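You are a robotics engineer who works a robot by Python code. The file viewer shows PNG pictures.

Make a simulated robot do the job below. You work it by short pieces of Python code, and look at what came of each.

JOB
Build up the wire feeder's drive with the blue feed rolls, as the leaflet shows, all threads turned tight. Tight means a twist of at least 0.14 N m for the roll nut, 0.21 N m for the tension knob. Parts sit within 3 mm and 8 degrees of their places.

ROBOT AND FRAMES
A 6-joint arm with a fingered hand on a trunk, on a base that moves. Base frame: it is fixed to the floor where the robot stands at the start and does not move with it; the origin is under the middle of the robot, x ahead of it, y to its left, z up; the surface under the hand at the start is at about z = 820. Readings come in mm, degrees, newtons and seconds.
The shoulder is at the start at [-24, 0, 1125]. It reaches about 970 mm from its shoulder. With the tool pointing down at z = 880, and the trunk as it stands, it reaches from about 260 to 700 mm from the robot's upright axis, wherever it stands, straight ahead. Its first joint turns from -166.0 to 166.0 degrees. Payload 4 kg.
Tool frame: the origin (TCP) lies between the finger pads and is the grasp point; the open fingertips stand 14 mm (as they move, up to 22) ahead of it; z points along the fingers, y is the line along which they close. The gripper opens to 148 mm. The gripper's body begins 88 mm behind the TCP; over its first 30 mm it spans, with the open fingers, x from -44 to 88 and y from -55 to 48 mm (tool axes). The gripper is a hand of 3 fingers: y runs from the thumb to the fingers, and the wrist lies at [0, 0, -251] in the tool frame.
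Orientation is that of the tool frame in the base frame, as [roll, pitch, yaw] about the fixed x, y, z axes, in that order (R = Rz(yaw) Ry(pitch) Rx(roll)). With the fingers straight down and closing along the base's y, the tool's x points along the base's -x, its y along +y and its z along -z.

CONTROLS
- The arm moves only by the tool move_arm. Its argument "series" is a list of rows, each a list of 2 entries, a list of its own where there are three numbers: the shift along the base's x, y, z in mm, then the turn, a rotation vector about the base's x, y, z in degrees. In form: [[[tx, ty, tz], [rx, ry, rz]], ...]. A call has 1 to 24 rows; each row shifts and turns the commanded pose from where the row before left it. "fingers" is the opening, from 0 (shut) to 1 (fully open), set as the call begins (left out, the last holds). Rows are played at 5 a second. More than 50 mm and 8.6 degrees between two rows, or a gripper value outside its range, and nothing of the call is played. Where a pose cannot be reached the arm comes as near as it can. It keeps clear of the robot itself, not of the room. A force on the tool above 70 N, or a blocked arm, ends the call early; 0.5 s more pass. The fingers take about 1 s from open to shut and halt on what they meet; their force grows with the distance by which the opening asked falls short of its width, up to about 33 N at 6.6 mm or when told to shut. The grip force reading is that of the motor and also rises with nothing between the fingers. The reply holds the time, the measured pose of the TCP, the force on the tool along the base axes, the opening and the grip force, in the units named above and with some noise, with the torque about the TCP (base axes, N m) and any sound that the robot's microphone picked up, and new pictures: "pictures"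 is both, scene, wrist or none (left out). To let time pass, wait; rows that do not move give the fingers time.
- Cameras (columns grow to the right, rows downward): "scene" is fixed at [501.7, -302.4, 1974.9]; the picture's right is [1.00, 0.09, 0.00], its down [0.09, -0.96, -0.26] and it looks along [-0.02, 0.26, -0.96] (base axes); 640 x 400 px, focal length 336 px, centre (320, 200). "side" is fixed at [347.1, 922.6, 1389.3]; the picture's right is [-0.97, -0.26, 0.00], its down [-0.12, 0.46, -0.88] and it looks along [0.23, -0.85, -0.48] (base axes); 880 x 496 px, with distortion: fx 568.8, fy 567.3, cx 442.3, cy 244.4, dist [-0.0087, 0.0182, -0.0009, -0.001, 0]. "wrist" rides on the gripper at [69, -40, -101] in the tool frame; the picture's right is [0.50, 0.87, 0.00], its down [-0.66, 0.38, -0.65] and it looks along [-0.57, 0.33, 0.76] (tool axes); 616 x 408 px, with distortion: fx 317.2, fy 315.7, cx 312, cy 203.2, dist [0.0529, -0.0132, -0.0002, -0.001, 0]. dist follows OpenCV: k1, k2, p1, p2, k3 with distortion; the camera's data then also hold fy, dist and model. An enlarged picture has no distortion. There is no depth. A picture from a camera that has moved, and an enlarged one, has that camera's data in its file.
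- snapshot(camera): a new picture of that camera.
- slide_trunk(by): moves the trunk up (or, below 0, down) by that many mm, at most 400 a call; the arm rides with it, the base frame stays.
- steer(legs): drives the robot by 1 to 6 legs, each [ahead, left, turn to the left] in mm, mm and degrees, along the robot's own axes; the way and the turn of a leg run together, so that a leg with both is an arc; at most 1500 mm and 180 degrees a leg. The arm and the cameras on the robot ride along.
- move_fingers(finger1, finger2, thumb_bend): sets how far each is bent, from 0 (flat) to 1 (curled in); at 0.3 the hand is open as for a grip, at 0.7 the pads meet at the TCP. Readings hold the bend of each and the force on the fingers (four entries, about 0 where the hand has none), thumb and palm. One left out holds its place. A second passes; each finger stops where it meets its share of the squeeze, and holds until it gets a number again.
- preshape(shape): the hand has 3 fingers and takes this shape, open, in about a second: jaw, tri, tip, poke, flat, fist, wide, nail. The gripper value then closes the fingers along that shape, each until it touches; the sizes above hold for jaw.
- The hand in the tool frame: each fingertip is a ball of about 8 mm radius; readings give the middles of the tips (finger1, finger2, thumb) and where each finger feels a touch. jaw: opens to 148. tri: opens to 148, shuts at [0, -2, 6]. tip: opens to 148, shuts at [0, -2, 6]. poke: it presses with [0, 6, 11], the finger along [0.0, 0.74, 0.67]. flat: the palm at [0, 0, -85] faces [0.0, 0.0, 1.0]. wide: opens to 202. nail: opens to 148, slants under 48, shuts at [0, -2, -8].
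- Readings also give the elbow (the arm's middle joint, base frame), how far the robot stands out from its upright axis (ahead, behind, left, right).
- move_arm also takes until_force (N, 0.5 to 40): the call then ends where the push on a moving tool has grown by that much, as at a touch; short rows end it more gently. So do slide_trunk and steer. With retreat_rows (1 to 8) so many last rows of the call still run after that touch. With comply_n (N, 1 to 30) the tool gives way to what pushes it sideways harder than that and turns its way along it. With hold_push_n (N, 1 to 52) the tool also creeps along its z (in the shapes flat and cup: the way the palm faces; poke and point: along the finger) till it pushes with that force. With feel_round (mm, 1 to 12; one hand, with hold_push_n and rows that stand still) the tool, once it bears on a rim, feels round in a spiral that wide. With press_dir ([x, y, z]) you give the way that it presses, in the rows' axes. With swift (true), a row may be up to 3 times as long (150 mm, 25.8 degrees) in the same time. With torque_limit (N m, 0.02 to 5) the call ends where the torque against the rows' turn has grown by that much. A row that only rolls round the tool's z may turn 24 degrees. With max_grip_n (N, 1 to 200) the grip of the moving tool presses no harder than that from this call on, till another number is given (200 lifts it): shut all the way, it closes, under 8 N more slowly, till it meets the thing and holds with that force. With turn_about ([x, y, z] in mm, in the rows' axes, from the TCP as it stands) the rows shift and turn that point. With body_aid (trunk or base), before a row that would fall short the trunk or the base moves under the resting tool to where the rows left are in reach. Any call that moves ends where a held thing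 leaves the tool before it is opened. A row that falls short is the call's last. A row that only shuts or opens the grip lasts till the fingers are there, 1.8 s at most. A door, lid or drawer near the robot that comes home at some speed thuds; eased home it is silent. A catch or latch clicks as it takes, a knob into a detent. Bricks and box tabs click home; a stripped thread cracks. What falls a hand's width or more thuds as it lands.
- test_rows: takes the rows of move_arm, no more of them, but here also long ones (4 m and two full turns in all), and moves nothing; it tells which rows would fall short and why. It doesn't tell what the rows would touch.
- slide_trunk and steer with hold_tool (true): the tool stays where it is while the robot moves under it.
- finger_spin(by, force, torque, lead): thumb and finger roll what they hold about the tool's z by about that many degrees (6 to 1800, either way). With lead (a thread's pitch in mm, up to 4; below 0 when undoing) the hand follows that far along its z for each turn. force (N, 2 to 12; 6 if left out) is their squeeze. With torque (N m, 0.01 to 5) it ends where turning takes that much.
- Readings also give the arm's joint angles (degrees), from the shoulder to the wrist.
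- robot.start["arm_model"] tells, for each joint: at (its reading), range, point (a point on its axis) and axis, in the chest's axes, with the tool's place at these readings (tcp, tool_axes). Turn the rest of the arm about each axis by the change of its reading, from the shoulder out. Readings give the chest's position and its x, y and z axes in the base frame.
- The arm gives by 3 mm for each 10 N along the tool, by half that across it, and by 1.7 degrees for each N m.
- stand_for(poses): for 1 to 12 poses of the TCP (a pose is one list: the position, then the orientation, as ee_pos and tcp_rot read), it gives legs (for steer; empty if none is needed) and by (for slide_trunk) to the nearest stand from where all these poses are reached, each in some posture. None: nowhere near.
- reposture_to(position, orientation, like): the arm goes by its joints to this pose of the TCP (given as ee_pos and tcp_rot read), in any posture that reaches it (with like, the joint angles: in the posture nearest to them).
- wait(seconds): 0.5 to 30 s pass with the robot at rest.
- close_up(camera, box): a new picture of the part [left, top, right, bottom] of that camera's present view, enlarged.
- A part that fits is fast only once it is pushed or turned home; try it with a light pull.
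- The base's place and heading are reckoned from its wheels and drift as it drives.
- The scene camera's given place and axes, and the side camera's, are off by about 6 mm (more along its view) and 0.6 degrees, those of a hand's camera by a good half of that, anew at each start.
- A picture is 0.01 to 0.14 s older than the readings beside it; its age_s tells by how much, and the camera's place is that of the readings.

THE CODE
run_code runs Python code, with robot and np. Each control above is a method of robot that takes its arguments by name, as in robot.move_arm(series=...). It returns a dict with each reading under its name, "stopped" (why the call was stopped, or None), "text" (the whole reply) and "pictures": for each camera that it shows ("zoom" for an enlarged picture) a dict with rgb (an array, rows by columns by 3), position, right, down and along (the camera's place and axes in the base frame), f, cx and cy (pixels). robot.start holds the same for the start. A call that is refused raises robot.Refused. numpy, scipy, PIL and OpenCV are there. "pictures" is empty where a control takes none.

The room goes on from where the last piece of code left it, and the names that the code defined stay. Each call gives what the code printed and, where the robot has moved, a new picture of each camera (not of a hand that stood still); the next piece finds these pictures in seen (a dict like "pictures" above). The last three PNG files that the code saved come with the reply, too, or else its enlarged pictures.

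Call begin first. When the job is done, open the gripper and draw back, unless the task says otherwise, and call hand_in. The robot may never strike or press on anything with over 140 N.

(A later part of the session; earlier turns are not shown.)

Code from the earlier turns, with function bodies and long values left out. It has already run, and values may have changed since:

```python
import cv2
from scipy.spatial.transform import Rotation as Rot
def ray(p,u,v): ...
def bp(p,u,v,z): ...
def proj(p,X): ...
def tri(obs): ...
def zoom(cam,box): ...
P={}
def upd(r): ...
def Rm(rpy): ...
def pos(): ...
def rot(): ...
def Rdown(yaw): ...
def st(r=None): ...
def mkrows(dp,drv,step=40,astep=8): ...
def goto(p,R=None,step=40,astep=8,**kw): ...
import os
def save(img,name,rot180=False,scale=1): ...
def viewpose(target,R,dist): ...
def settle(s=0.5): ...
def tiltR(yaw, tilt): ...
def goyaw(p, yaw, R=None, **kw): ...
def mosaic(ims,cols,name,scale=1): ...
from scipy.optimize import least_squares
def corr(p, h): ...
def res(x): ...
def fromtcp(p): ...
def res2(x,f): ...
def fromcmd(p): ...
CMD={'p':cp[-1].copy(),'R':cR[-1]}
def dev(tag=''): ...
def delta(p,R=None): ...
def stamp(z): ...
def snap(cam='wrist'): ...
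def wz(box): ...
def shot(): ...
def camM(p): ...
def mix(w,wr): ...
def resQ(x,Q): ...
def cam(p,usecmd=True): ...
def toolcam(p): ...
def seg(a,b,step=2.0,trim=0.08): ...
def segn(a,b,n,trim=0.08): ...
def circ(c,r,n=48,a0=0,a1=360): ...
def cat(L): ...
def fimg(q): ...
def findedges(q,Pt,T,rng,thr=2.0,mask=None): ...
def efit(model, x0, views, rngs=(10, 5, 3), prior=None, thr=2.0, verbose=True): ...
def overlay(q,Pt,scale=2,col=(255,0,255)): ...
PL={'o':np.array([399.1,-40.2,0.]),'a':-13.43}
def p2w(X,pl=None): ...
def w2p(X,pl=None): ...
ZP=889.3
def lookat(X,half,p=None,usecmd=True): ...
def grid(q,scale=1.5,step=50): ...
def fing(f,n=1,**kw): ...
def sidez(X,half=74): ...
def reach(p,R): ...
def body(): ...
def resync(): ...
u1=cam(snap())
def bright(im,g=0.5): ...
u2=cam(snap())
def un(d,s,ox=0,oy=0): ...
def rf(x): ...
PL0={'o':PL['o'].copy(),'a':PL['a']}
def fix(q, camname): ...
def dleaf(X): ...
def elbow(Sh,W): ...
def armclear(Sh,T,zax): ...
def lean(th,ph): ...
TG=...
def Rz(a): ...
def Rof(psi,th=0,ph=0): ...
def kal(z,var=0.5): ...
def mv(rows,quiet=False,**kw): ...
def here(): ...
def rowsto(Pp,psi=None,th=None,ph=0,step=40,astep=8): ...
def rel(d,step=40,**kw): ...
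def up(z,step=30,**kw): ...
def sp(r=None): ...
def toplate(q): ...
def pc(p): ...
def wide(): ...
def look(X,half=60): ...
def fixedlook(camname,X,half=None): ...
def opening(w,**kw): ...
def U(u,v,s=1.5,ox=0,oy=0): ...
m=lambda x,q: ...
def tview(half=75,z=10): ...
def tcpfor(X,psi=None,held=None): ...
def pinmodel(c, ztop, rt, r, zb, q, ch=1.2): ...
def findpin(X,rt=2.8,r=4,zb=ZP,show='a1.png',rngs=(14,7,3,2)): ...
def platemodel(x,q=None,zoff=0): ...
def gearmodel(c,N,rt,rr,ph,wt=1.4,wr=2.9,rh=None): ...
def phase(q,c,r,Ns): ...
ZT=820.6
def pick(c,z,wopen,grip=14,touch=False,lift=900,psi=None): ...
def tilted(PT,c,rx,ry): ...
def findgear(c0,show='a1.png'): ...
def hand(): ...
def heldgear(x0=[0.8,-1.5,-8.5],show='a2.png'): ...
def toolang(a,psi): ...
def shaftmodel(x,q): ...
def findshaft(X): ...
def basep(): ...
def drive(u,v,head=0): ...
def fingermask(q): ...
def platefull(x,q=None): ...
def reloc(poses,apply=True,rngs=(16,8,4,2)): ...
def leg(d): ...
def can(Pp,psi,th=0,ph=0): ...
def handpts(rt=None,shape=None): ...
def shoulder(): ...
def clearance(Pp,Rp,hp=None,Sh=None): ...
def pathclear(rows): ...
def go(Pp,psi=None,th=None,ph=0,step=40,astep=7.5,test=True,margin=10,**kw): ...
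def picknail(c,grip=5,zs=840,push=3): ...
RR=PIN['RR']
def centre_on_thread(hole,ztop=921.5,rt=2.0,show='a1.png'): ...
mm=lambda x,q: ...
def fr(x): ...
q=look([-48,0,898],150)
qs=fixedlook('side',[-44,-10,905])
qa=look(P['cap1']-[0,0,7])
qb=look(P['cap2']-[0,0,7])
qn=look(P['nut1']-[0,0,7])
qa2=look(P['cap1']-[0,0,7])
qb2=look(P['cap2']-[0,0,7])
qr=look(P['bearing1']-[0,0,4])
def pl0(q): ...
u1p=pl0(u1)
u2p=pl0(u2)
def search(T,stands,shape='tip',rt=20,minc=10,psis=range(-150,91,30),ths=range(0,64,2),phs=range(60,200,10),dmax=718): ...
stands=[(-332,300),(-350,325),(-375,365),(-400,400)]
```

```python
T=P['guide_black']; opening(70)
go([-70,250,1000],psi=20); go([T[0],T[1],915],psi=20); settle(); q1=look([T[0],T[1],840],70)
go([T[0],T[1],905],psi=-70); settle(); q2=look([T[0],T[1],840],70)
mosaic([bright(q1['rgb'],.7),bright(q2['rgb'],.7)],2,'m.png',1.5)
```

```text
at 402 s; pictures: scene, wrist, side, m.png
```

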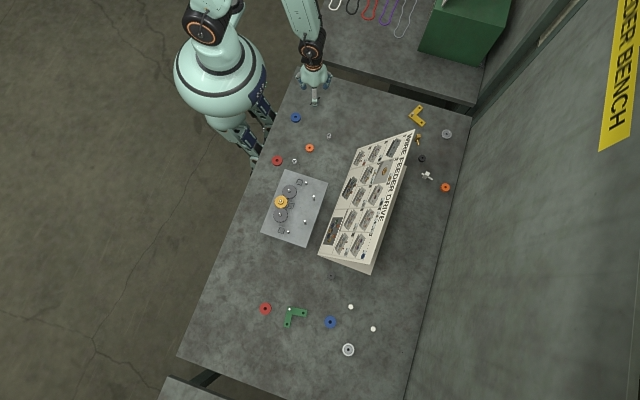

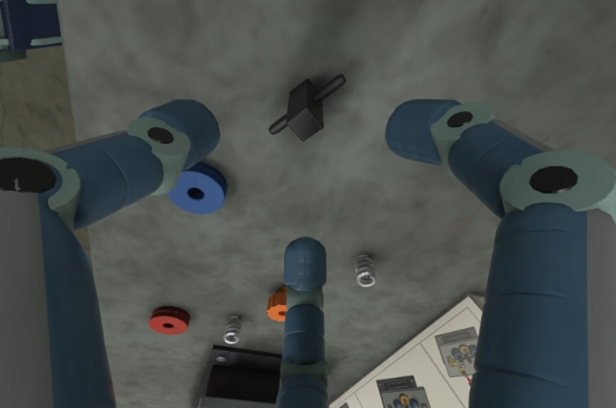

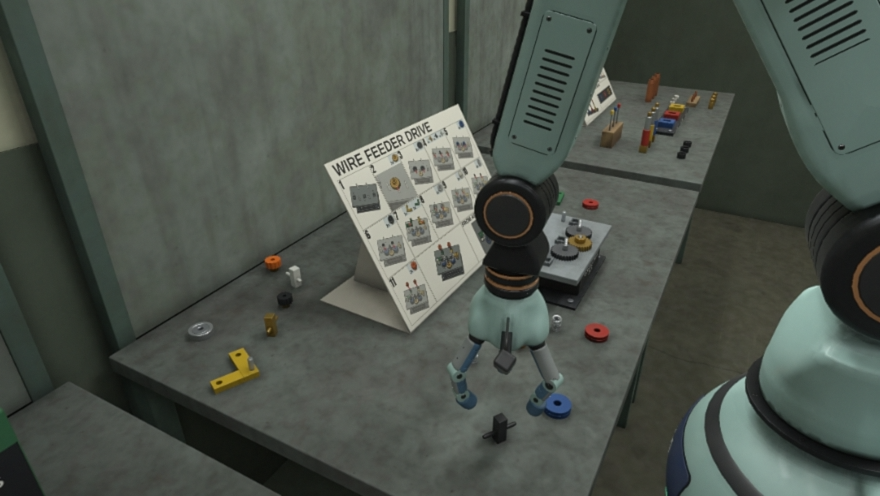

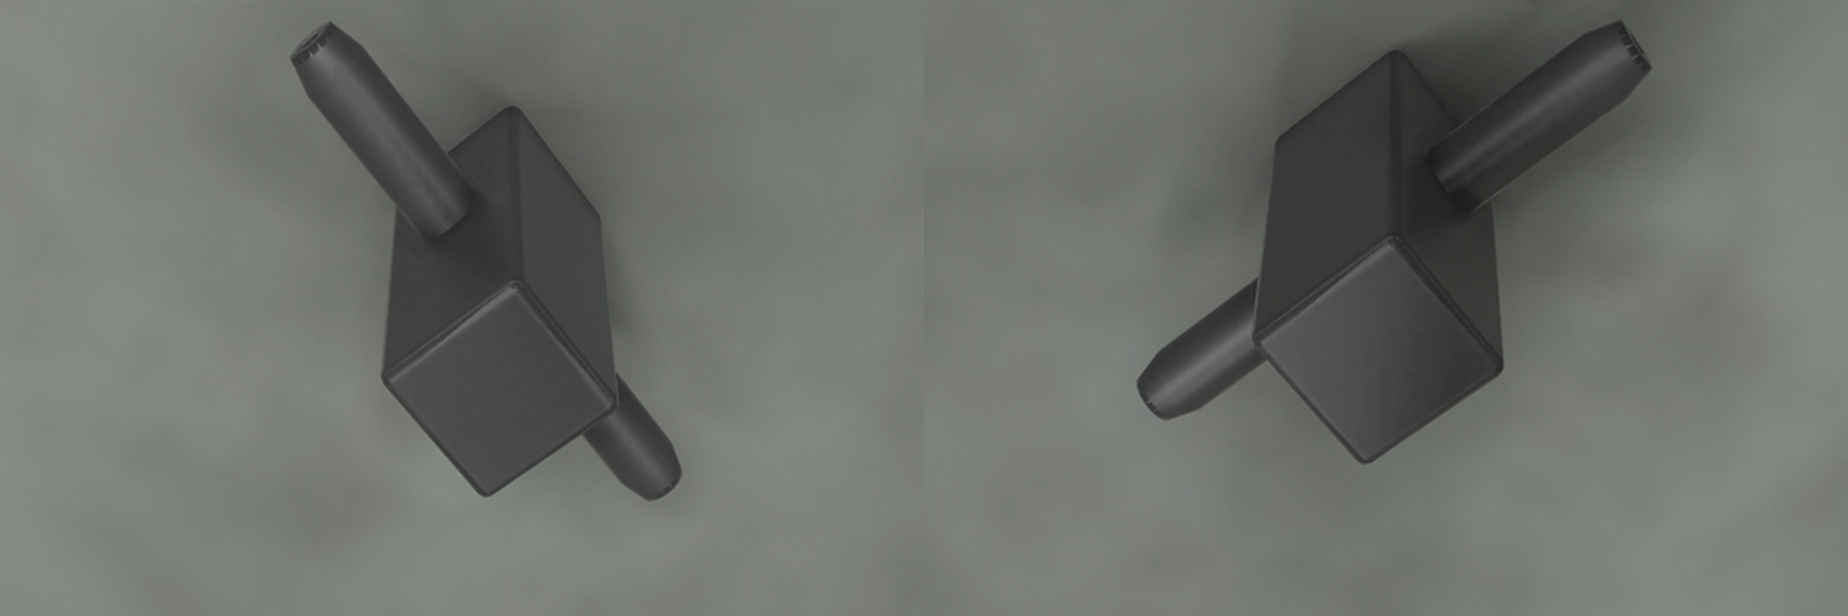

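```python
def guideR(x): return Rot.from_rotvec([x[4],x[5],0],degrees=True)*Rz(x[3]) if len(x)>4 else Rz(x[3])
def guidemodel(x,q,a=7,h=37,ht=15,rt=3,Lp=27,Lm=27,flip=False,x0=None):
    # x: top centre (3), yaw of the +tube, tilt; local z up (flip: tool frame, z down)
    def RR(x):
        R=guideR(x); return R*Rot.from_euler('x',180,degrees=True) if flip else R
    R=RR(x); xr=x if x0 is None else x0; c=RR(xr).inv().apply(q['position']-np.array(xr[:3]))
    L=[]; vis={}
    for k,n in enumerate([(1,0),(0,1),(-1,0),(0,-1)]): vis[k]=(c[0]*n[0]+c[1]*n[1])>a
    cs=[(a,-a),(a,a),(-a,a),(-a,-a)]
    for k in range(4):
        p0,p1=cs[k],cs[(k+1)%4]; e=0.3 if not vis[k] else 0.35
        L.append(segn([*p0,-e],[*p1,-e],10,0.15))
        if vis[k]: L.append(segn([*p0,-h+.2],[*p1,-h+.2],8,0.15))
        if vis[k]!=vis[(k+1)%4]:
            pp=np.array(p1)*(1-0.25/a); L.append(segn([*pp,-1],[*pp,-h+1],16,0.03))
    zt=-h+ht; v=np.array([0,c[1],c[2]-zt]); v/=np.linalg.norm(v); n=np.cross([1,0,0],v)
    for s,Ln in((1,Lp),(-1,Lm)):
        if Ln>12:
            for t in(1,-1): L.append(segn(np.array([s*(a+1.5),0,zt])+t*rt*n,np.array([s*(Ln-4),0,zt])+t*rt*n,8 if Ln>20 else 3,0.02))
    Pt,T=cat(L); return R.apply(Pt)+np.array(x[:3]),R.apply(T)
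Xt,e=tri([(q1,*U(500,388)),(q2,*U(1379,349,ox=924))]); print(Xt,e)
E1,e=tri([(q1,*U(311,41)),(q2,*U(1152,398,ox=924))]); print(E1,e)
E2,e=tri([(q1,*U(667,487)),(q2,*U(1634,45,ox=924))]); print(E2,e, np.linalg.norm(E2-E1))
B,e=tri([(q1,*U(512,106)),(q2,*U(1279,137,ox=924))]); print('bottom',B,e)
yaw=np.degrees(np.arctan2(*(E2-E1)[[1,0]])); x0=np.r_[Xt,yaw]
y=efit(lambda y,q:guidemodel(y[:4],q,a=y[4],h=y[5],ht=y[6],rt=y[7],x0=x0),[*x0,7,Xt[2]-ZT,E1[2]-ZT,3],[q1,q2],rngs=(10,5,3))
mosaic([overlay(q,guidemodel(y[:4],q,a=y[4],h=y[5],ht=y[6],rt=y[7])[0],1.2) for q in(q1,q2)],2,'m.png')
```

```text
[-88.82 433.37 855.26] [[-0.2, 0.3], [-0.3, -0.3]]
[-102.53  412.26  834.82] [[0.0, -0.0], [0.0, 0.0]]
[-75.67 454.64 835.87] [[0.0, -0.0], [0.0, 0.0]] 50.18326539937933
bottom [-97.76 431.4  818.37] [[0.4, -0.5], [0.4, 0.5]]
fit [-88.83 433.36 856.23  57.3    6.93  37.15  15.57   2.91] n 215 of 240 med 0.31 inl 0.85
at 402 s; pictures: m.png
```

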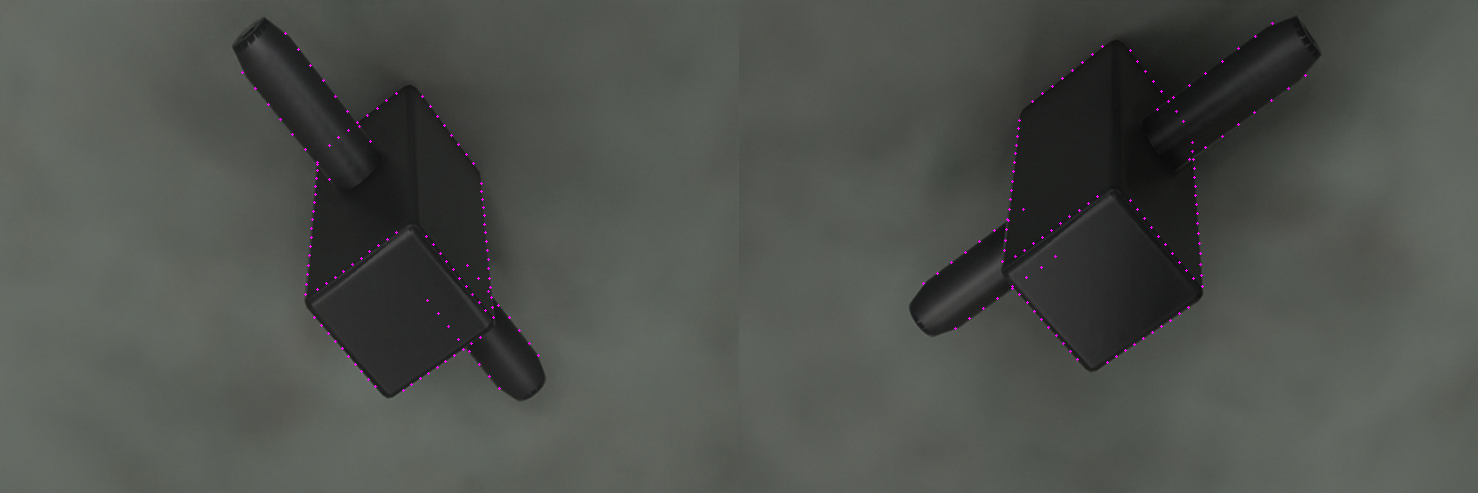

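```python
CH=np.array([0.6,-1.3,0])
def findguide(x0,Lp=25,Lm=25,show='a1.png',rngs=(20,10,5,3)):
    q=look([x0[0],x0[1],840],70); m=lambda y,q:guidemodel([y[0],y[1],ZT+37,y[2]],q,ht=15.6,rt=2.95,Lp=Lp,Lm=Lm,x0=[x0[0],x0[1],ZT+37,x0[2]])
    y=efit(m,x0,[q],rngs=rngs)
    if show: save(overlay(q,m(y,q)[0],1.2),show)
    return y
def heldguide(x0,Lp=25,Lm=25,show='a2.png',rngs=(24,12,6,3,2)):
    t=tview(70,z=x0[2]+16); hsv=cv2.cvtColor(t['rgb'],cv2.COLOR_RGB2HSV); t['mask']=cv2.dilate(((hsv[...,1]>50)&(hsv[...,0]>85)&(hsv[...,0]<120)&(hsv[...,2]>30)).astype(np.uint8),np.ones((9,9),np.uint8))>0
    m=lambda y,q:guidemodel(y,q,ht=15.6,rt=2.95,Lp=Lp,Lm=Lm,flip=True,x0=x0)
    y=efit(m,x0,[t],rngs=rngs,prior=[3,3,1,10,4,4])
    if show: t2=dict(t); t2['rgb']=bright(t['rgb'],.7); save(overlay(t2,m(y,t)[0],1.5),show)
    return y
opening(34); g=[-88.8,433.4,57.3]; psi=g[2]-60
go([g[0],g[1],895],psi=psi); settle(); g=findguide(g); psi=g[2]-60
zg=ZT+30+6
go(tcpfor([g[0],g[1],875],psi,CH+[0,-1.6,0]),psi=psi); r=rel([0,0,zg-CMD['p'][2]],step=2.5,until_force=2.5); sp()
opening(24); fing(0,n=3,max_grip_n=7); hand(); rel([0,0,8],step=2); up(900); settle(); hand()
yh=heldguide(np.array([0.6,-2.9,-1,90,0,0.]))
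```

```text
fit [-90.01 433.87  57.18] n 110 of 120 med 0.74 inl 0.63
t 409.5 P [-88.1 436.3 856.1] cmd [-88.  435.9 856.5] F [-0.  -0.4  0.1] T [ 0.02 -0.01  0.01] w 33.2 gf 0.1 stop None []
w 13.2 gf 6.8 ff [5.8, 5.8, 0.0, 0.1, 5.7, 0.0] r [14.1 15.1 13.4] z [5.3 5.1 6.9] touch [[7.4, 6.0, 5.3], [-7.8, 7.0, 5.6], [-0.5, -6.7, 5.9]] F [-0.1, 0.0, 0.3]
w 13.1 gf 6.6 ff [6.7, 6.3, 0.0, 0.0, 4.9, 0.0] r [14.1 14.5 13.4] z [5.3 5.  6.9] touch [[6.8, 7.2, 4.9], [-7.5, 8.0, 5.8], [0.3, -7.1, 6.1]] F [-0.4, 0.0, -0.2]
fit [-1.04 -0.21 -0.51 87.46  0.25  0.59] n 33 of 120 med 0.21 inl 0.91
at 414 s; pictures: scene, wrist, side, a1.png, a2.png
```

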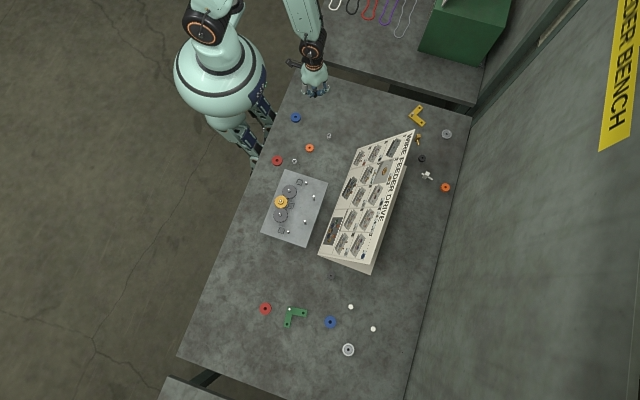

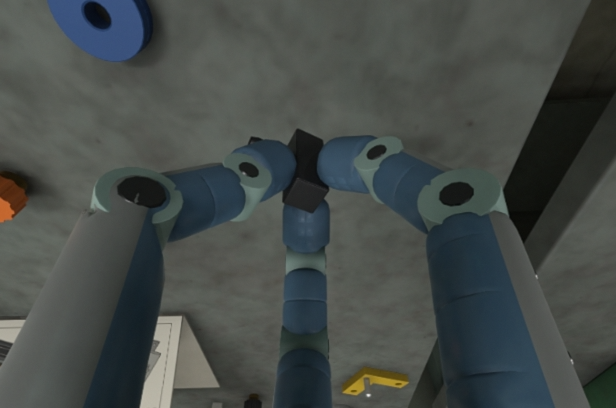

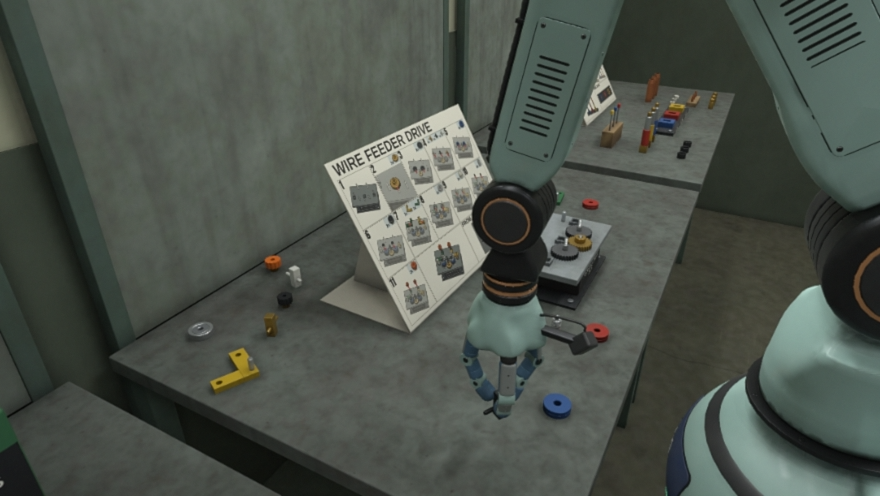

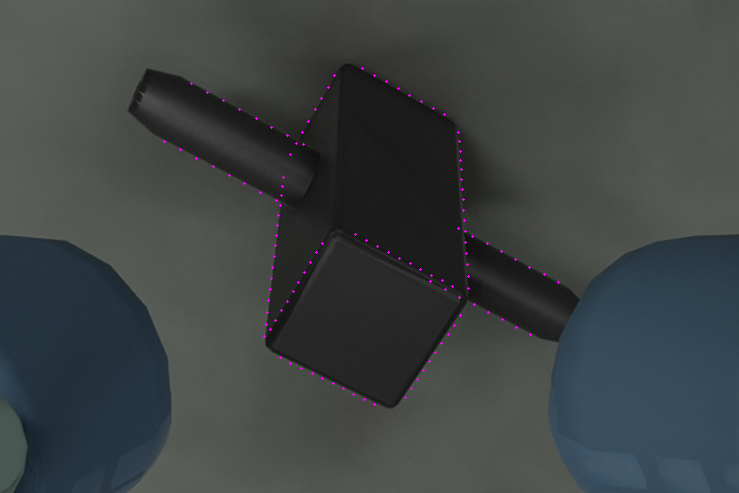

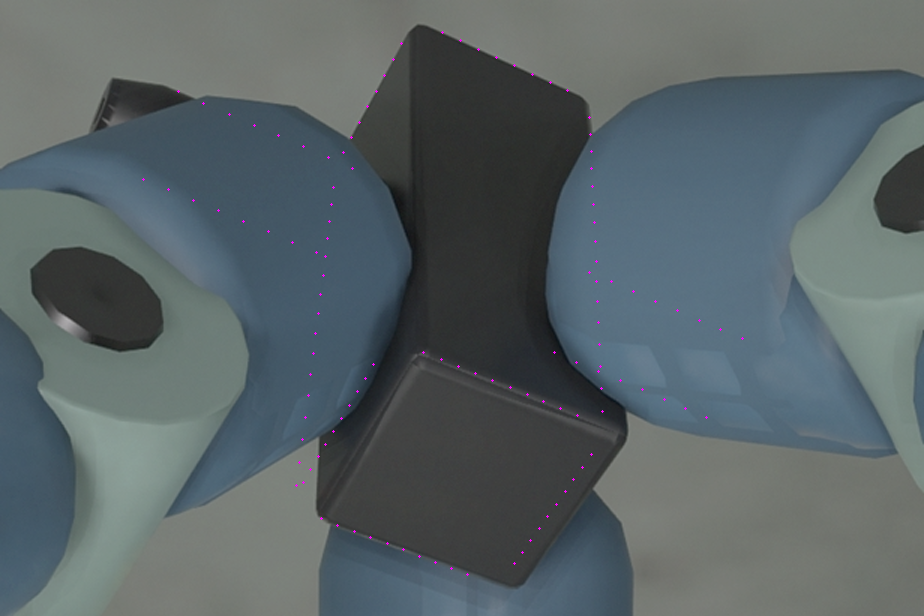

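```python
def fitcorners(t,top,bot,x0,s=1.5):
    # picks are matched to the nearest model corner
    a=6.75; Ct=np.array([[i*a,j*a,-.25] for i in(1,-1) for j in(1,-1)]); Cb=Ct+[0,0,-36.5]
    def W(x,C): return (guideR(x)*Rot.from_euler('x',180,degrees=True)).apply(C)+x[:3]
    prs=[]
    for L,C in((top,Ct),(bot,Cb)):
        uv=proj(t,W(np.array(x0),C))
        for p in L: p=np.array(U(*p,s)); prs.append((C[np.argmin(np.linalg.norm(uv-p,axis=1))],p))
    f=lambda x:np.r_[np.concatenate([proj(t,W(x,c))[0]-p for c,p in prs]),(x[2]-x0[2])/0.7]
    r=least_squares(f,x0); print('corners',r.x,np.abs(r.fun).max()); return r.x
def refineguide(t,x0,Lp=25,Lm=25,show='a2.png'):
    m=lambda y,q:guidemodel(y,q,a=6.95,ht=15.6,rt=2.95,Lp=Lp,Lm=Lm,flip=True,x0=x0); t.pop('mask',None)
    y=efit(m,x0,[t],rngs=(4,3,2),prior=[1,1,.3,3,2,2])
    t2=dict(t); t2['rgb']=bright(t['rgb'],.7); save(overlay(t2,m(y,t)[0],1.5),show)
    bot=y[:3]+guideR(y).apply([0,0,37]); print('bottom',bot); return y,bot
t=tview(70,z=15)
y=fitcorners(t,[(421,353),(627,428),(519,587),(318,512)],[(419,25),(587,99)],[0,0,-1,87,0,0])
yh,bot=refineguide(t,y)
```

```text
corners [-0.58  1.26 -0.51 87.71  2.65  0.04] 2.9330322116950924
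fit [-0.72  1.2  -0.69 87.83  2.71  0.3 ] n 66 of 120 med 0.14 inl 0.92
bottom [-0.53 -0.55 36.27]
at 414 s; pictures: a2.png
```

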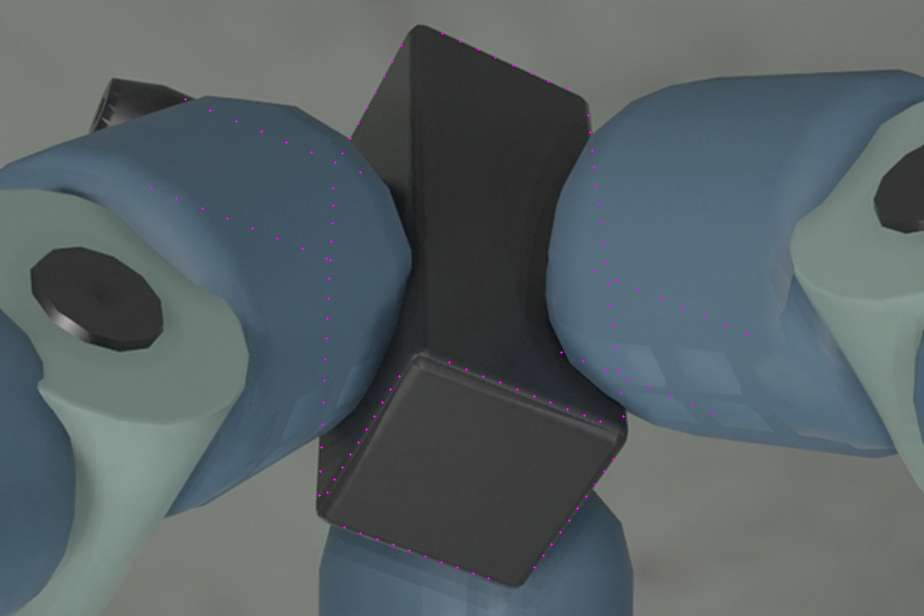

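```python
def decomp(Rp,psi_near):
    z=Rp.apply([0,0,1]); th=np.degrees(np.arccos(np.clip(-z[2],-1,1))); ph=np.degrees(np.arctan2(-z[1],-z[0]))
    R0=Rz(-PL['a'])*Rof(psi_near,th,ph); d=(R0.inv()*Rp).as_rotvec(degrees=True)[2]
    return psi_near-d,th,ph
def placepose(Xbot,Robj,Rin,bot,psi_near):
    Rt=Robj*Rin.inv(); return np.array(Xbot,float)-Rt.apply(bot),decomp(Rt,psi_near)
def socketmodel(x,q):
    c=np.array([x[0],x[1],ZP]); L=[]
    for n in ([1,0,0],[0,1,0],[-1,0,0],[0,-1,0]):
        n=np.array(n,float); t=np.array([-n[1],n[0],0]); s=(q['position']-[round(x[0]),round(x[1]),ZP])@n
        ed=[(7.4,7,6),(10.4,7,6.5)]
        if q['vis'][tuple(n)]>25: ed.append((10.4,0,9))
        if q['vis'][tuple(n)]<-25: ed.append((7.4,0,3.5))
        for r_,z,hl in ed: L.append(segn(c+r_*n-hl*t+[0,0,z],c+r_*n+hl*t+[0,0,z],10,0))
    return cat(L)
def findsocket(v,show='a1.png'):
    q=look([-25.1,v,893]); q['vis']={tuple(np.array(n,float)):(q['position']-[-25,v,0])@n for n in ([1,0,0],[0,1,0],[-1,0,0],[0,-1,0])}
    best=None
    for d in [(0,0),(.7,0),(-.7,0),(0,.7),(0,-.7)]:
        x=efit(socketmodel,[-25.1+d[0],v+d[1]],[q],rngs=(6,4,2),thr=1,verbose=False)
        e,n,ok=findedges(q,*socketmodel(x,q),2,1); sc_=(ok&(np.abs(((proj(q,socketmodel(x,q)[0])-e)*n).sum(1))<1)).sum()
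        if best is None or sc_>best[0]: best=(sc_,x)
    x=best[1]; print('socket',x,'off',x-[-25.1,v],'score',best[0],len(ok)); save(overlay(q,socketmodel(x,q)[0],1.5),show); return x
FL=Rot.from_euler('x',180,degrees=True)
Rin=guideR(yh)*FL
for yawo in (90,270): print(placepose([-25.1,0,940],Rz(yawo),Rin,bot,30))
yawo=[yy for yy in (90,270) if abs(placepose([0,0,0],Rz(yy),Rin,bot,30)[1][0]-30)<30][0]
p,o=placepose([-25.1,0,945],Rz(yawo),Rin,bot,30)
up(1000); go([p[0],p[1],1000],*o); go(p); settle(); sp()
xs=findsocket(0)
yh,bot=refineguide(tview(70,z=15),yh)
```

```text
(array([-25.86,  -1.14, 976.25]), (np.float64(27.83055445652876), np.float64(2.725377009235905), np.float64(-98.54231863897027)))
(array([-24.34,   1.14, 976.25]), (np.float64(207.83055445652877), np.float64(2.725377009235905), np.float64(81.45768136102973)))
t 419.0 P [-25.6  -1.3 981.7] cmd [-25.7  -1.3 981.3] F [ 0.  -0.2 -0.4] T [0.04 0.01 0.02] w 12.1 gf 7.3 stop None []
socket [-24.98   0.6 ] off [0.12 0.6 ] score 90 120
fit [-0.96  1.22 -0.69 89.69  3.53  0.25] n 41 of 120 med 0.17 inl 0.98
bottom [-0.8  -1.06 36.24]
at 419 s; pictures: scene, wrist, side, a1.png, a2.png
```

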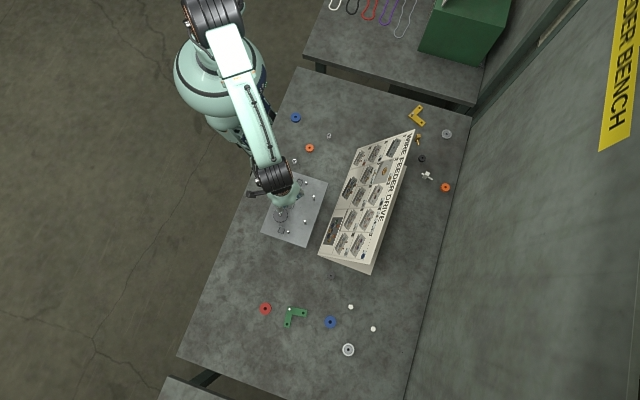

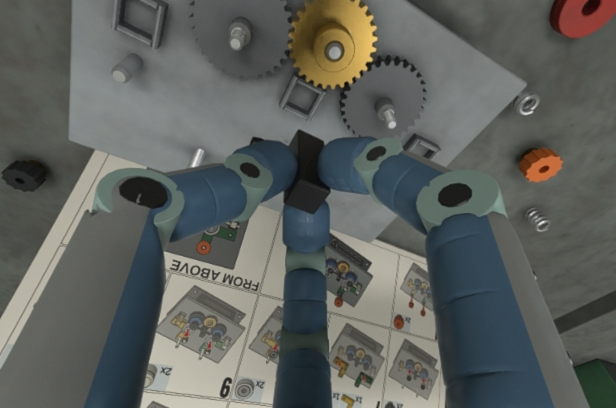

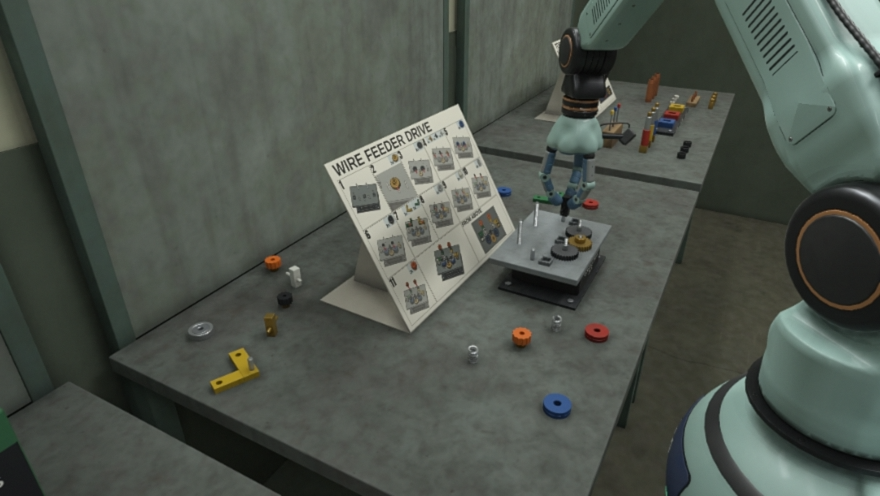

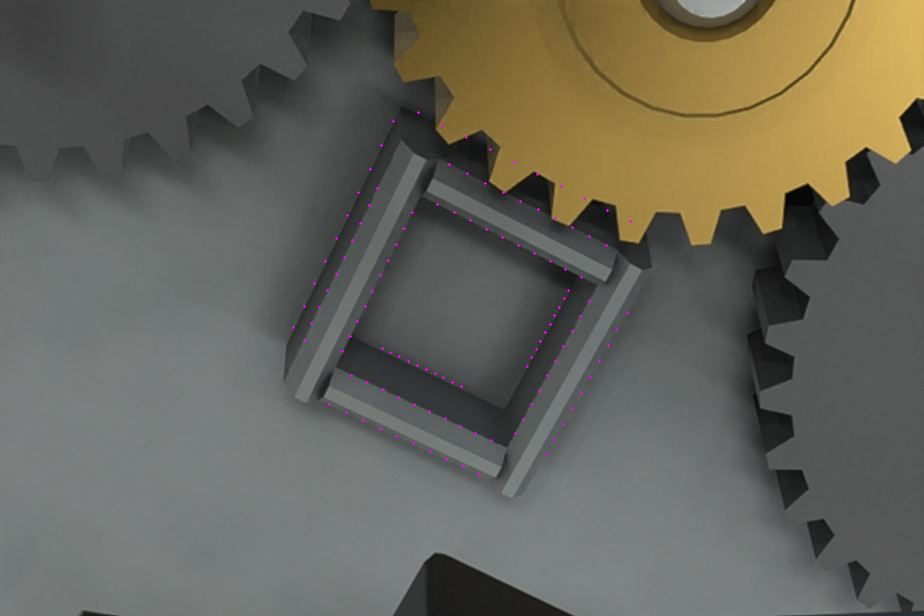

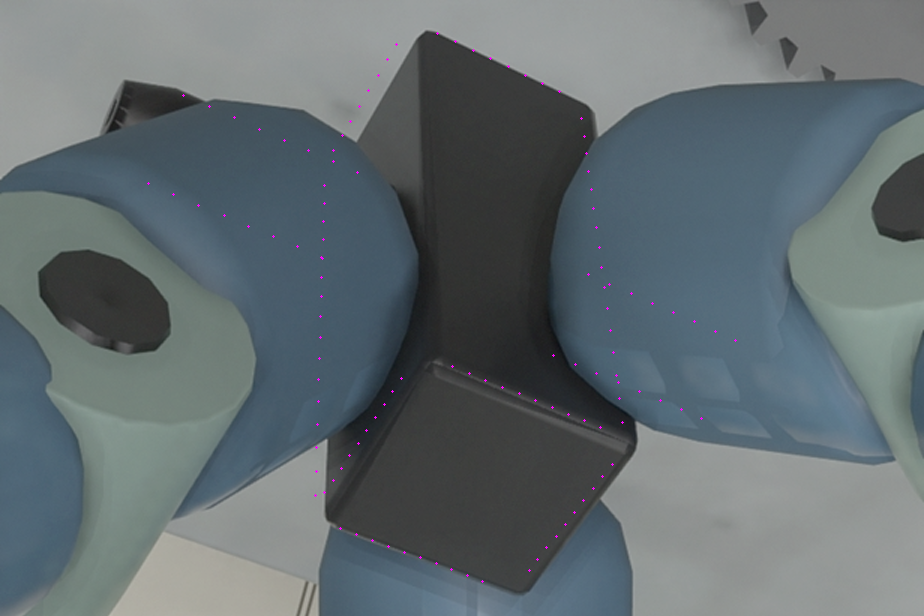

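```python
def edgescore(q,PT,thr=1.5):
    e,n,ok=findedges(q,*PT,2,thr); return int((ok&(np.abs(((proj(q,PT[0])-e)*n).sum(1))<0.9)).sum())
def autoguide(x0,Lp=25,Lm=25,span=1.2):
    t=tview(70,z=x0[2]+16); x0=np.array(x0,float)
    m=lambda y,q:guidemodel(y,q,a=6.95,ht=15.6,rt=2.95,Lp=Lp,Lm=Lm,flip=True,x0=x0); best=None
    for dx in(-span,-span/2,0,span/2,span):
        for dy in(-span,-span/2,0,span/2,span):
            y=efit(m,x0+[dx,dy,0,0,0,0],[t],rngs=(7,4,2),prior=[1,1,.3,3,2,2],verbose=False); s_=edgescore(t,m(y,t))
            if best is None or s_>best[0]: best=(s_,y)
    print('score',best[0]); return refineguide(t,best[1],Lp,Lm)
yh=fitcorners(t:=tview(70,z=15),[(434,362),(637,441),(526,593),(326,516)],[(428,31),(592,108)],yh); yh,bot=refineguide(t,yh)
p,o=placepose([xs[0],xs[1],903],Rz(yawo),guideR(yh)*FL,bot,30); go(p,*o,step=15); settle(); sp()
yh,bot=autoguide(yh)
p,o=placepose([xs[0],xs[1],900],Rz(yawo),guideR(yh)*FL,bot,30); go(p,*o,step=15); settle(); sp()
save(fixedlook('side',[-25,0,905])['rgb'],'a3.png')
r=rel([0,0,-13],step=0.8,until_force=3); settle(); sp(); print('expected seat',ZP+bot[2])
```

```text
corners [-1.09  2.17 -0.18 89.1   3.06  0.23] 1.618765173068823
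fit [-0.77  1.75 -0.91 89.59  2.71  0.15] n 65 of 120 med 0.24 inl 0.92
bottom [-0.67 -0.   36.04]
t 420.5 P [-26.3  -0.7 938.9] cmd [-25.9  -1.  938.9] F [-1.  -0.  -0.2] T [ 0.   -0.01 -0.01] w 12.2 gf 6.8 stop None []
score 49
fit [-1.75  2.25  0.18 90.33  3.15  0.9 ] n 54 of 120 med 0.31 inl 0.91
bottom [-1.17  0.22 37.12]
t 421.6 P [-25.9  -1.6 936.7] cmd [-26.5  -1.7 936.9] F [-0.2  0.3 -1.2] T [ 0.01  0.02 -0.03] w 13.3 gf 6.6 stop None []
STOPPED stopped in row 17: the force on the tool changed by as much as was asked; the commanded pose now lies on the row's line, as far along as the tool got []
t 426.4 P [-26.5  -1.  925.9] cmd [-26.5  -1.7 923.3] F [ 1.   0.4 -0.1] T [0.   0.03 0.04] w 13.2 gf 7.3 stop None []
expected seat 926.4160093059882
at 426 s; pictures: scene, wrist, side, a2.png, a3.png
```

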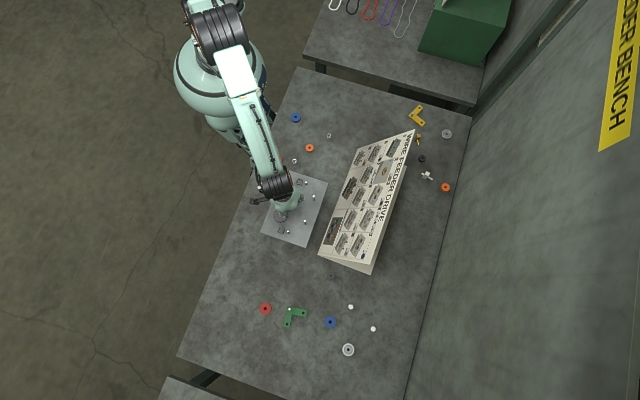

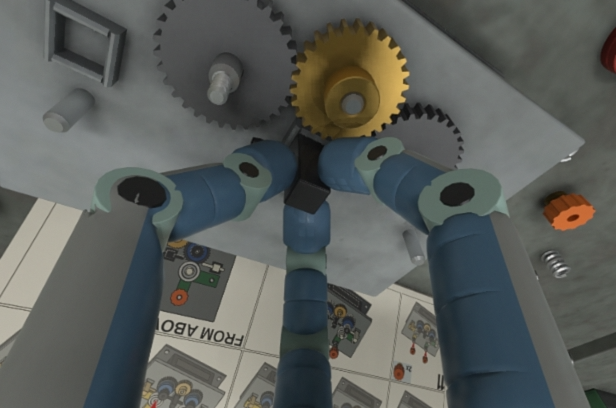

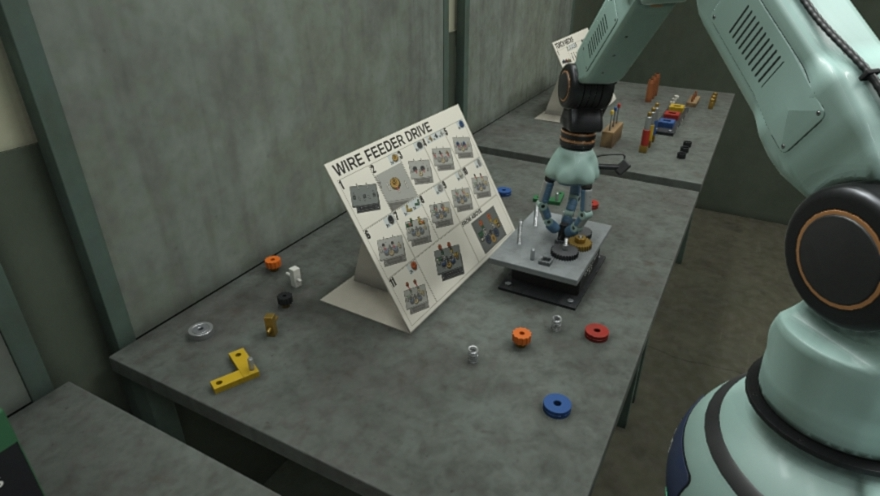

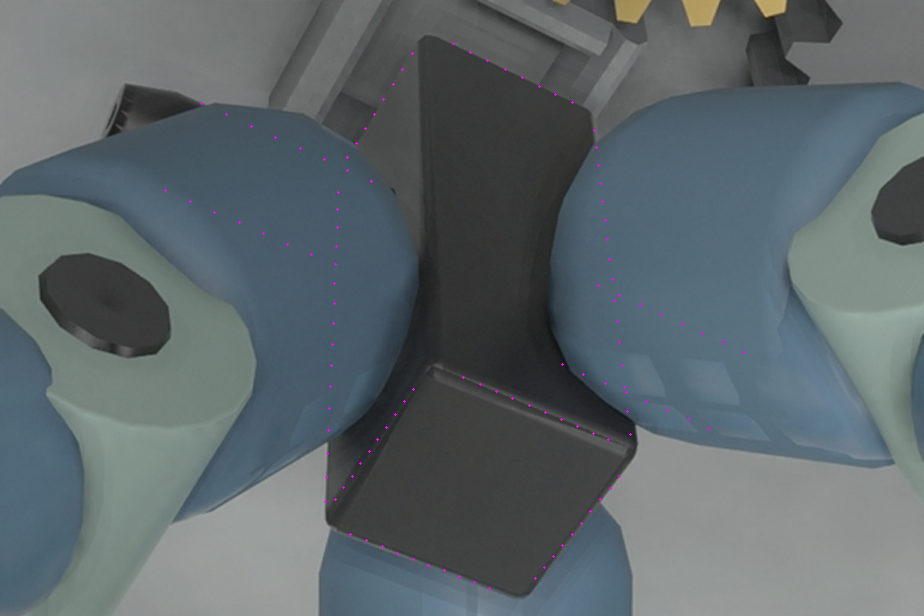

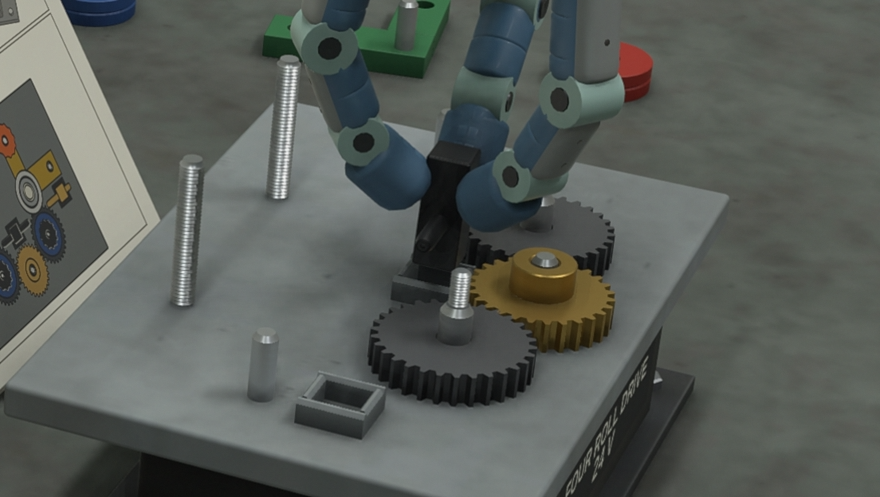

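```python
def zsync():
    CMD['p'][2]=pos()[2]; CMD['var'][2]=1.0
zsync(); r=rel([0,0,-3],step=0.6,until_force=5); settle(); sp(); zsync()
opening(26); settle(); sp(); zsync(); up(965,step=15); opening(60); go([-25,0,975],0,0); settle()
def checkguide(v,yaw,Lp,Lm):
    q=look([-25,v,912],80); x0=np.array([-25.1,v,ZP+37,yaw,0,0]); m=lambda y,q:guidemodel(y,q,a=6.95,ht=15.6,rt=2.95,Lp=Lp,Lm=Lm,x0=x0)
    qs=fixedlook('side',[-25,v,905]); 
    mosaic([overlay(q,m(x0,q)[0],1.2),overlay(qs,m(x0,qs)[0],2)[200:693,500:1239]],2,'a1.png')
checkguide(0,90,25,25)
```

```text
t 428.0 P [-25.8  -1.2 923.2] cmd [-26.5  -1.7 922.9] F [1.3 0.5 3.5] T [ 0.01 -0.03 -0.01] w 14.0 gf 7.0 stop None []
t 430.6 P [-23.1  -1.  927.3] cmd [-26.5  -1.7 923.2] F [ 0.  -0.6  0.9] T [-0.01 -0.02  0.01] w 27.2 gf 0.1 stop None []
at 435 s; pictures: scene, wrist, side, a1.png
```

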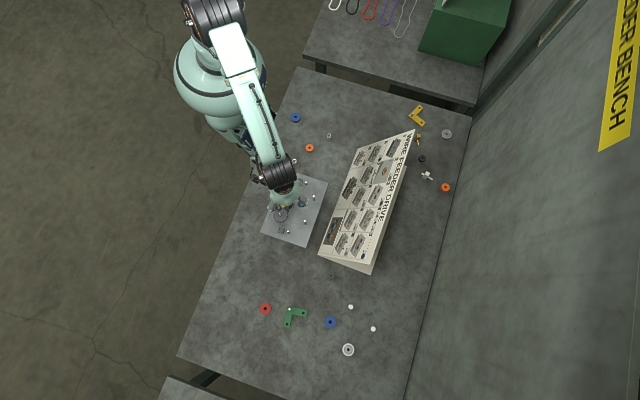

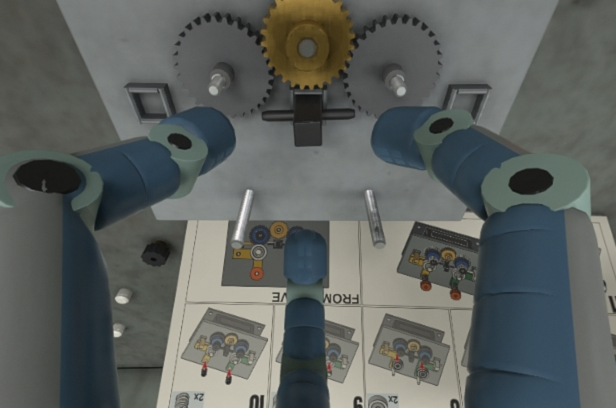

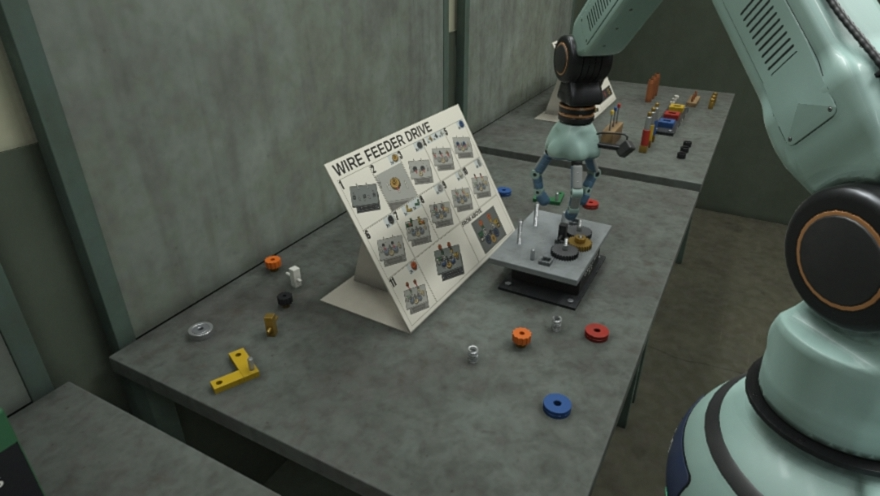

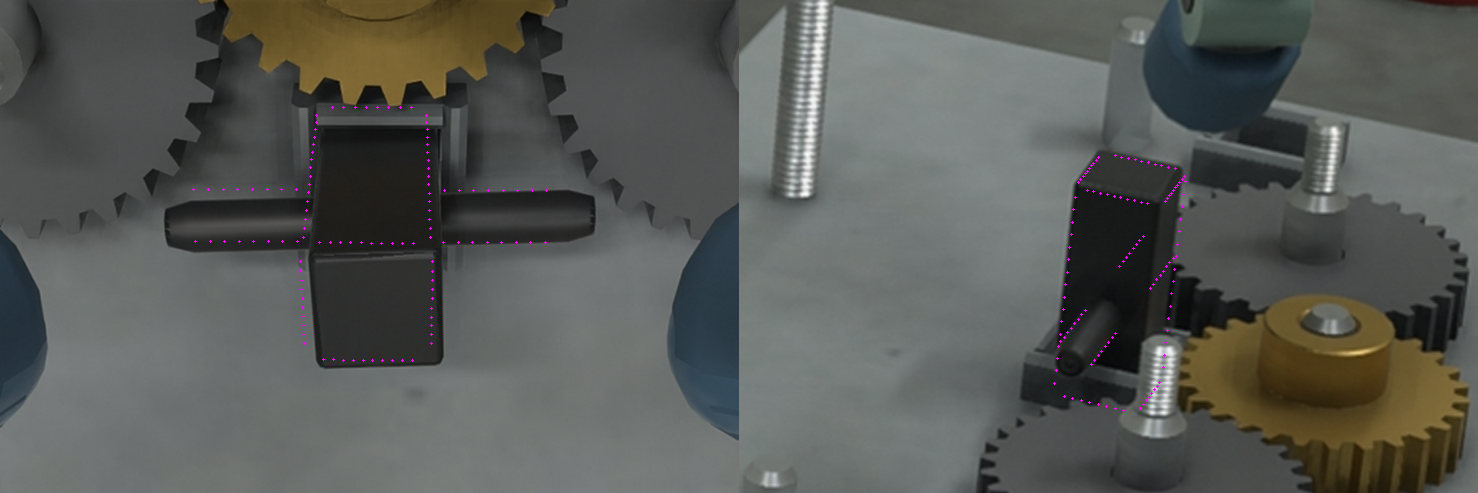

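```python
def release(w,**kw):
    opening(w,**kw); settle(); CMD['p']=pos(); CMD['var']=np.array([.7,.7,.7]); sp()
go([-90,330,1040],0,0)
r=drive(-401,300); r=drive(-350,300)
opening(148); x=reloc([([-70,60,1020],-45),([-60,0,1020],0)],rngs=(20,12,8,4,2)); print(basep())
```

```text
[[0.4034696650314282, -102.96366955736062, 0]]
stop None dt 1.8999999999999773
now [-401.44  299.76] -0.35482617439711817
base [74.3, 338.2, -13.7] chest [  39.1  346.  1171.5] pitch 3.8 torso [ 27.5  348.79 898.18] shoulder [  68.22  339.03 1169.54] out [386.0, 260.0, 350.0, 260.0] travel [-318.0, -1.0] elbow [145.1, 307.8, 1535.9] [12.8, 3.1, 0.0, 135.0, 1.2, 38.2, -73.8]
[[51.43597406080162, 0.5545702544178323, 0]]
stop None dt 1.5
now [-350.91  297.77] -0.05482617439711923
base [123.0, 324.6, -13.4] chest [  90.3  334.4 1172.4] pitch 3.8 torso [ 78.7  337.16 899.08] shoulder [ 119.41  327.44 1170.44] out [386.0, 260.0, 350.0, 260.0] travel [-318.0, -1.0] elbow [196.9, 297.1, 1538.5] [12.8, 3.1, 0.0, 135.0, 1.2, 38.2, -73.8]
fit [-1.52  2.6   0.01] n 422 of 480 med 0.47 inl 0.87
(array([-349.34,  295.24]), np.float64(-0.06610021236253338))
at 450 s; pictures: scene, wrist, side, m.png
```

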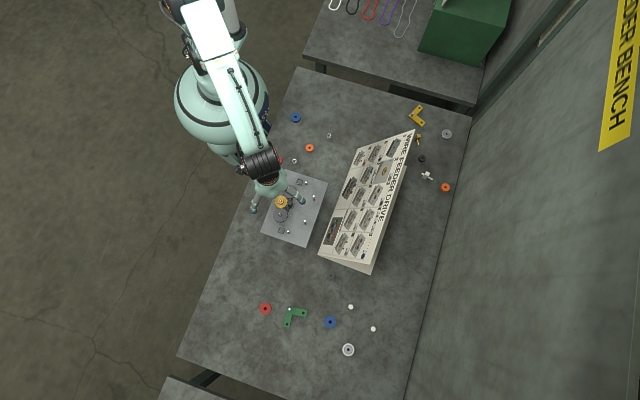

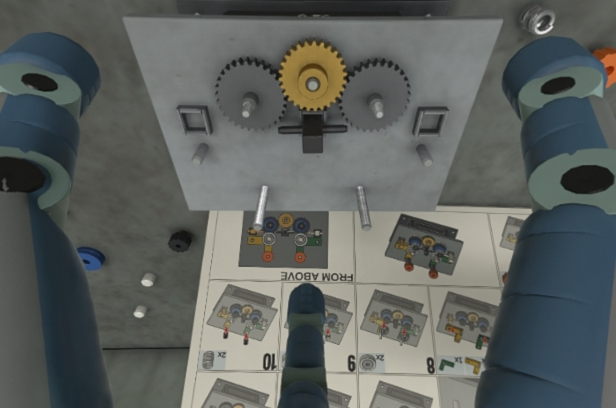

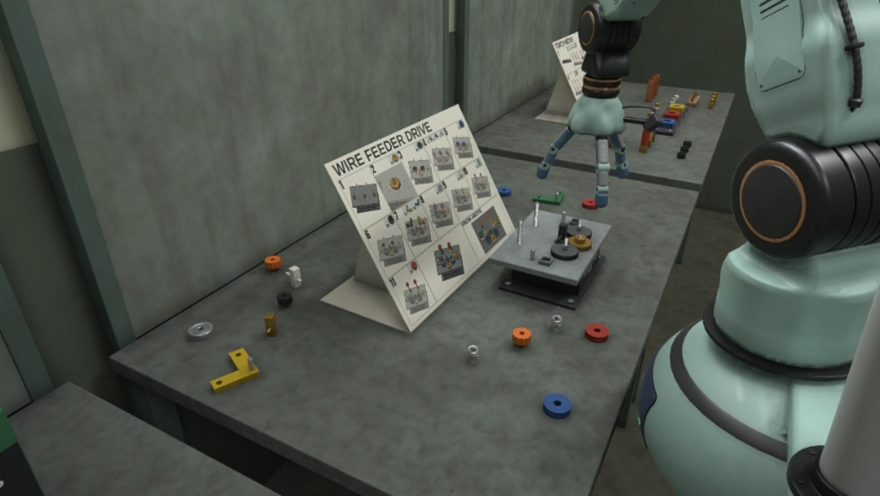

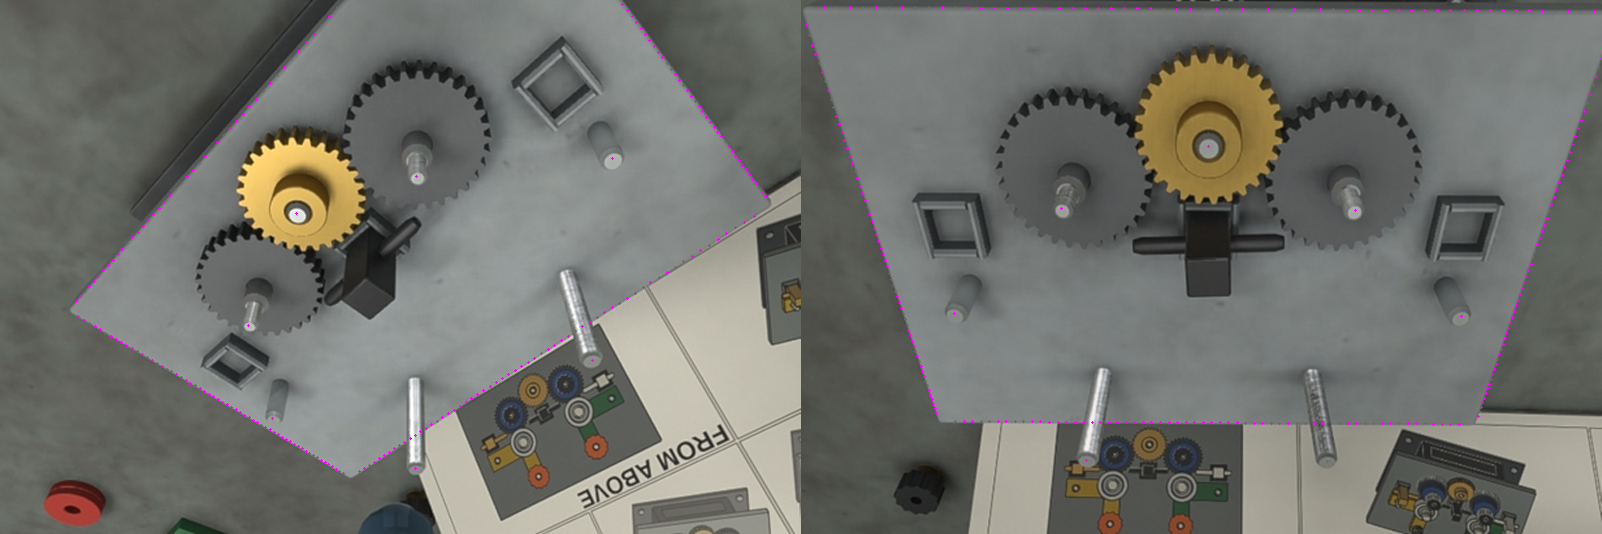

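```python
opening(60); go([-30,200,1040],0,0)
r=drive(-332,298)
if not r['stopped']: r=drive(-332,335)
opening(148); x=reloc([([-70,60,1020],-45),([-60,0,1020],0)],rngs=(16,8,4,2)); print(basep(),shoulder()); os.remove('m.png')
```

```text
[[17.33576418284606, 2.783831645608074, 0]]
stop None dt 1.099999999999966
now [-333.31  303.04] 0.13389978763746768
base [140.4, 328.5, -13.2] chest [ 107.8  332.2 1172. ] pitch 3.8 torso [ 96.2  334.97 898.71] shoulder [ 136.91  325.24 1170.04] out [394.0, 260.0, 350.0, 260.0] travel [-318.0, -1.0] elbow [216.3, 285.9, 1538.9] [17.1, 4.6, 0.0, 132.3, 1.8, 39.6, -78.6]
[[1.3821400680354763, 31.952937676340706, 0]]
stop stopped in leg 1: the robot was blocked (the scanner: something stands in the base's way); the commanded pose is now the measured one dt 2.2000000000000455
now [-334.07  308.41] -0.2661002123625327
base [140.9, 333.9, -13.6] chest [ 109.1  342.1 1171.2] pitch 3.8 torso [ 97.5  344.86 897.88] shoulder [ 138.22  335.13 1169.24] out [394.0, 260.0, 350.0, 260.0] travel [-318.0, -1.0] elbow [220.9, 292.2, 1535.3] [17.1, 4.6, 0.0, 132.3, 1.8, 39.6, -78.6]
fit [ 0.73 -0.61 -0.01] n 376 of 480 med 0.63 inl 0.7
(array([-334.86,  308.96]), np.float64(-0.2548636375141715)) [-337.76  309.54 1169.23]
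at 467 s; pictures: scene, wrist, side, 691_zoom.png, 695_zoom.png
```

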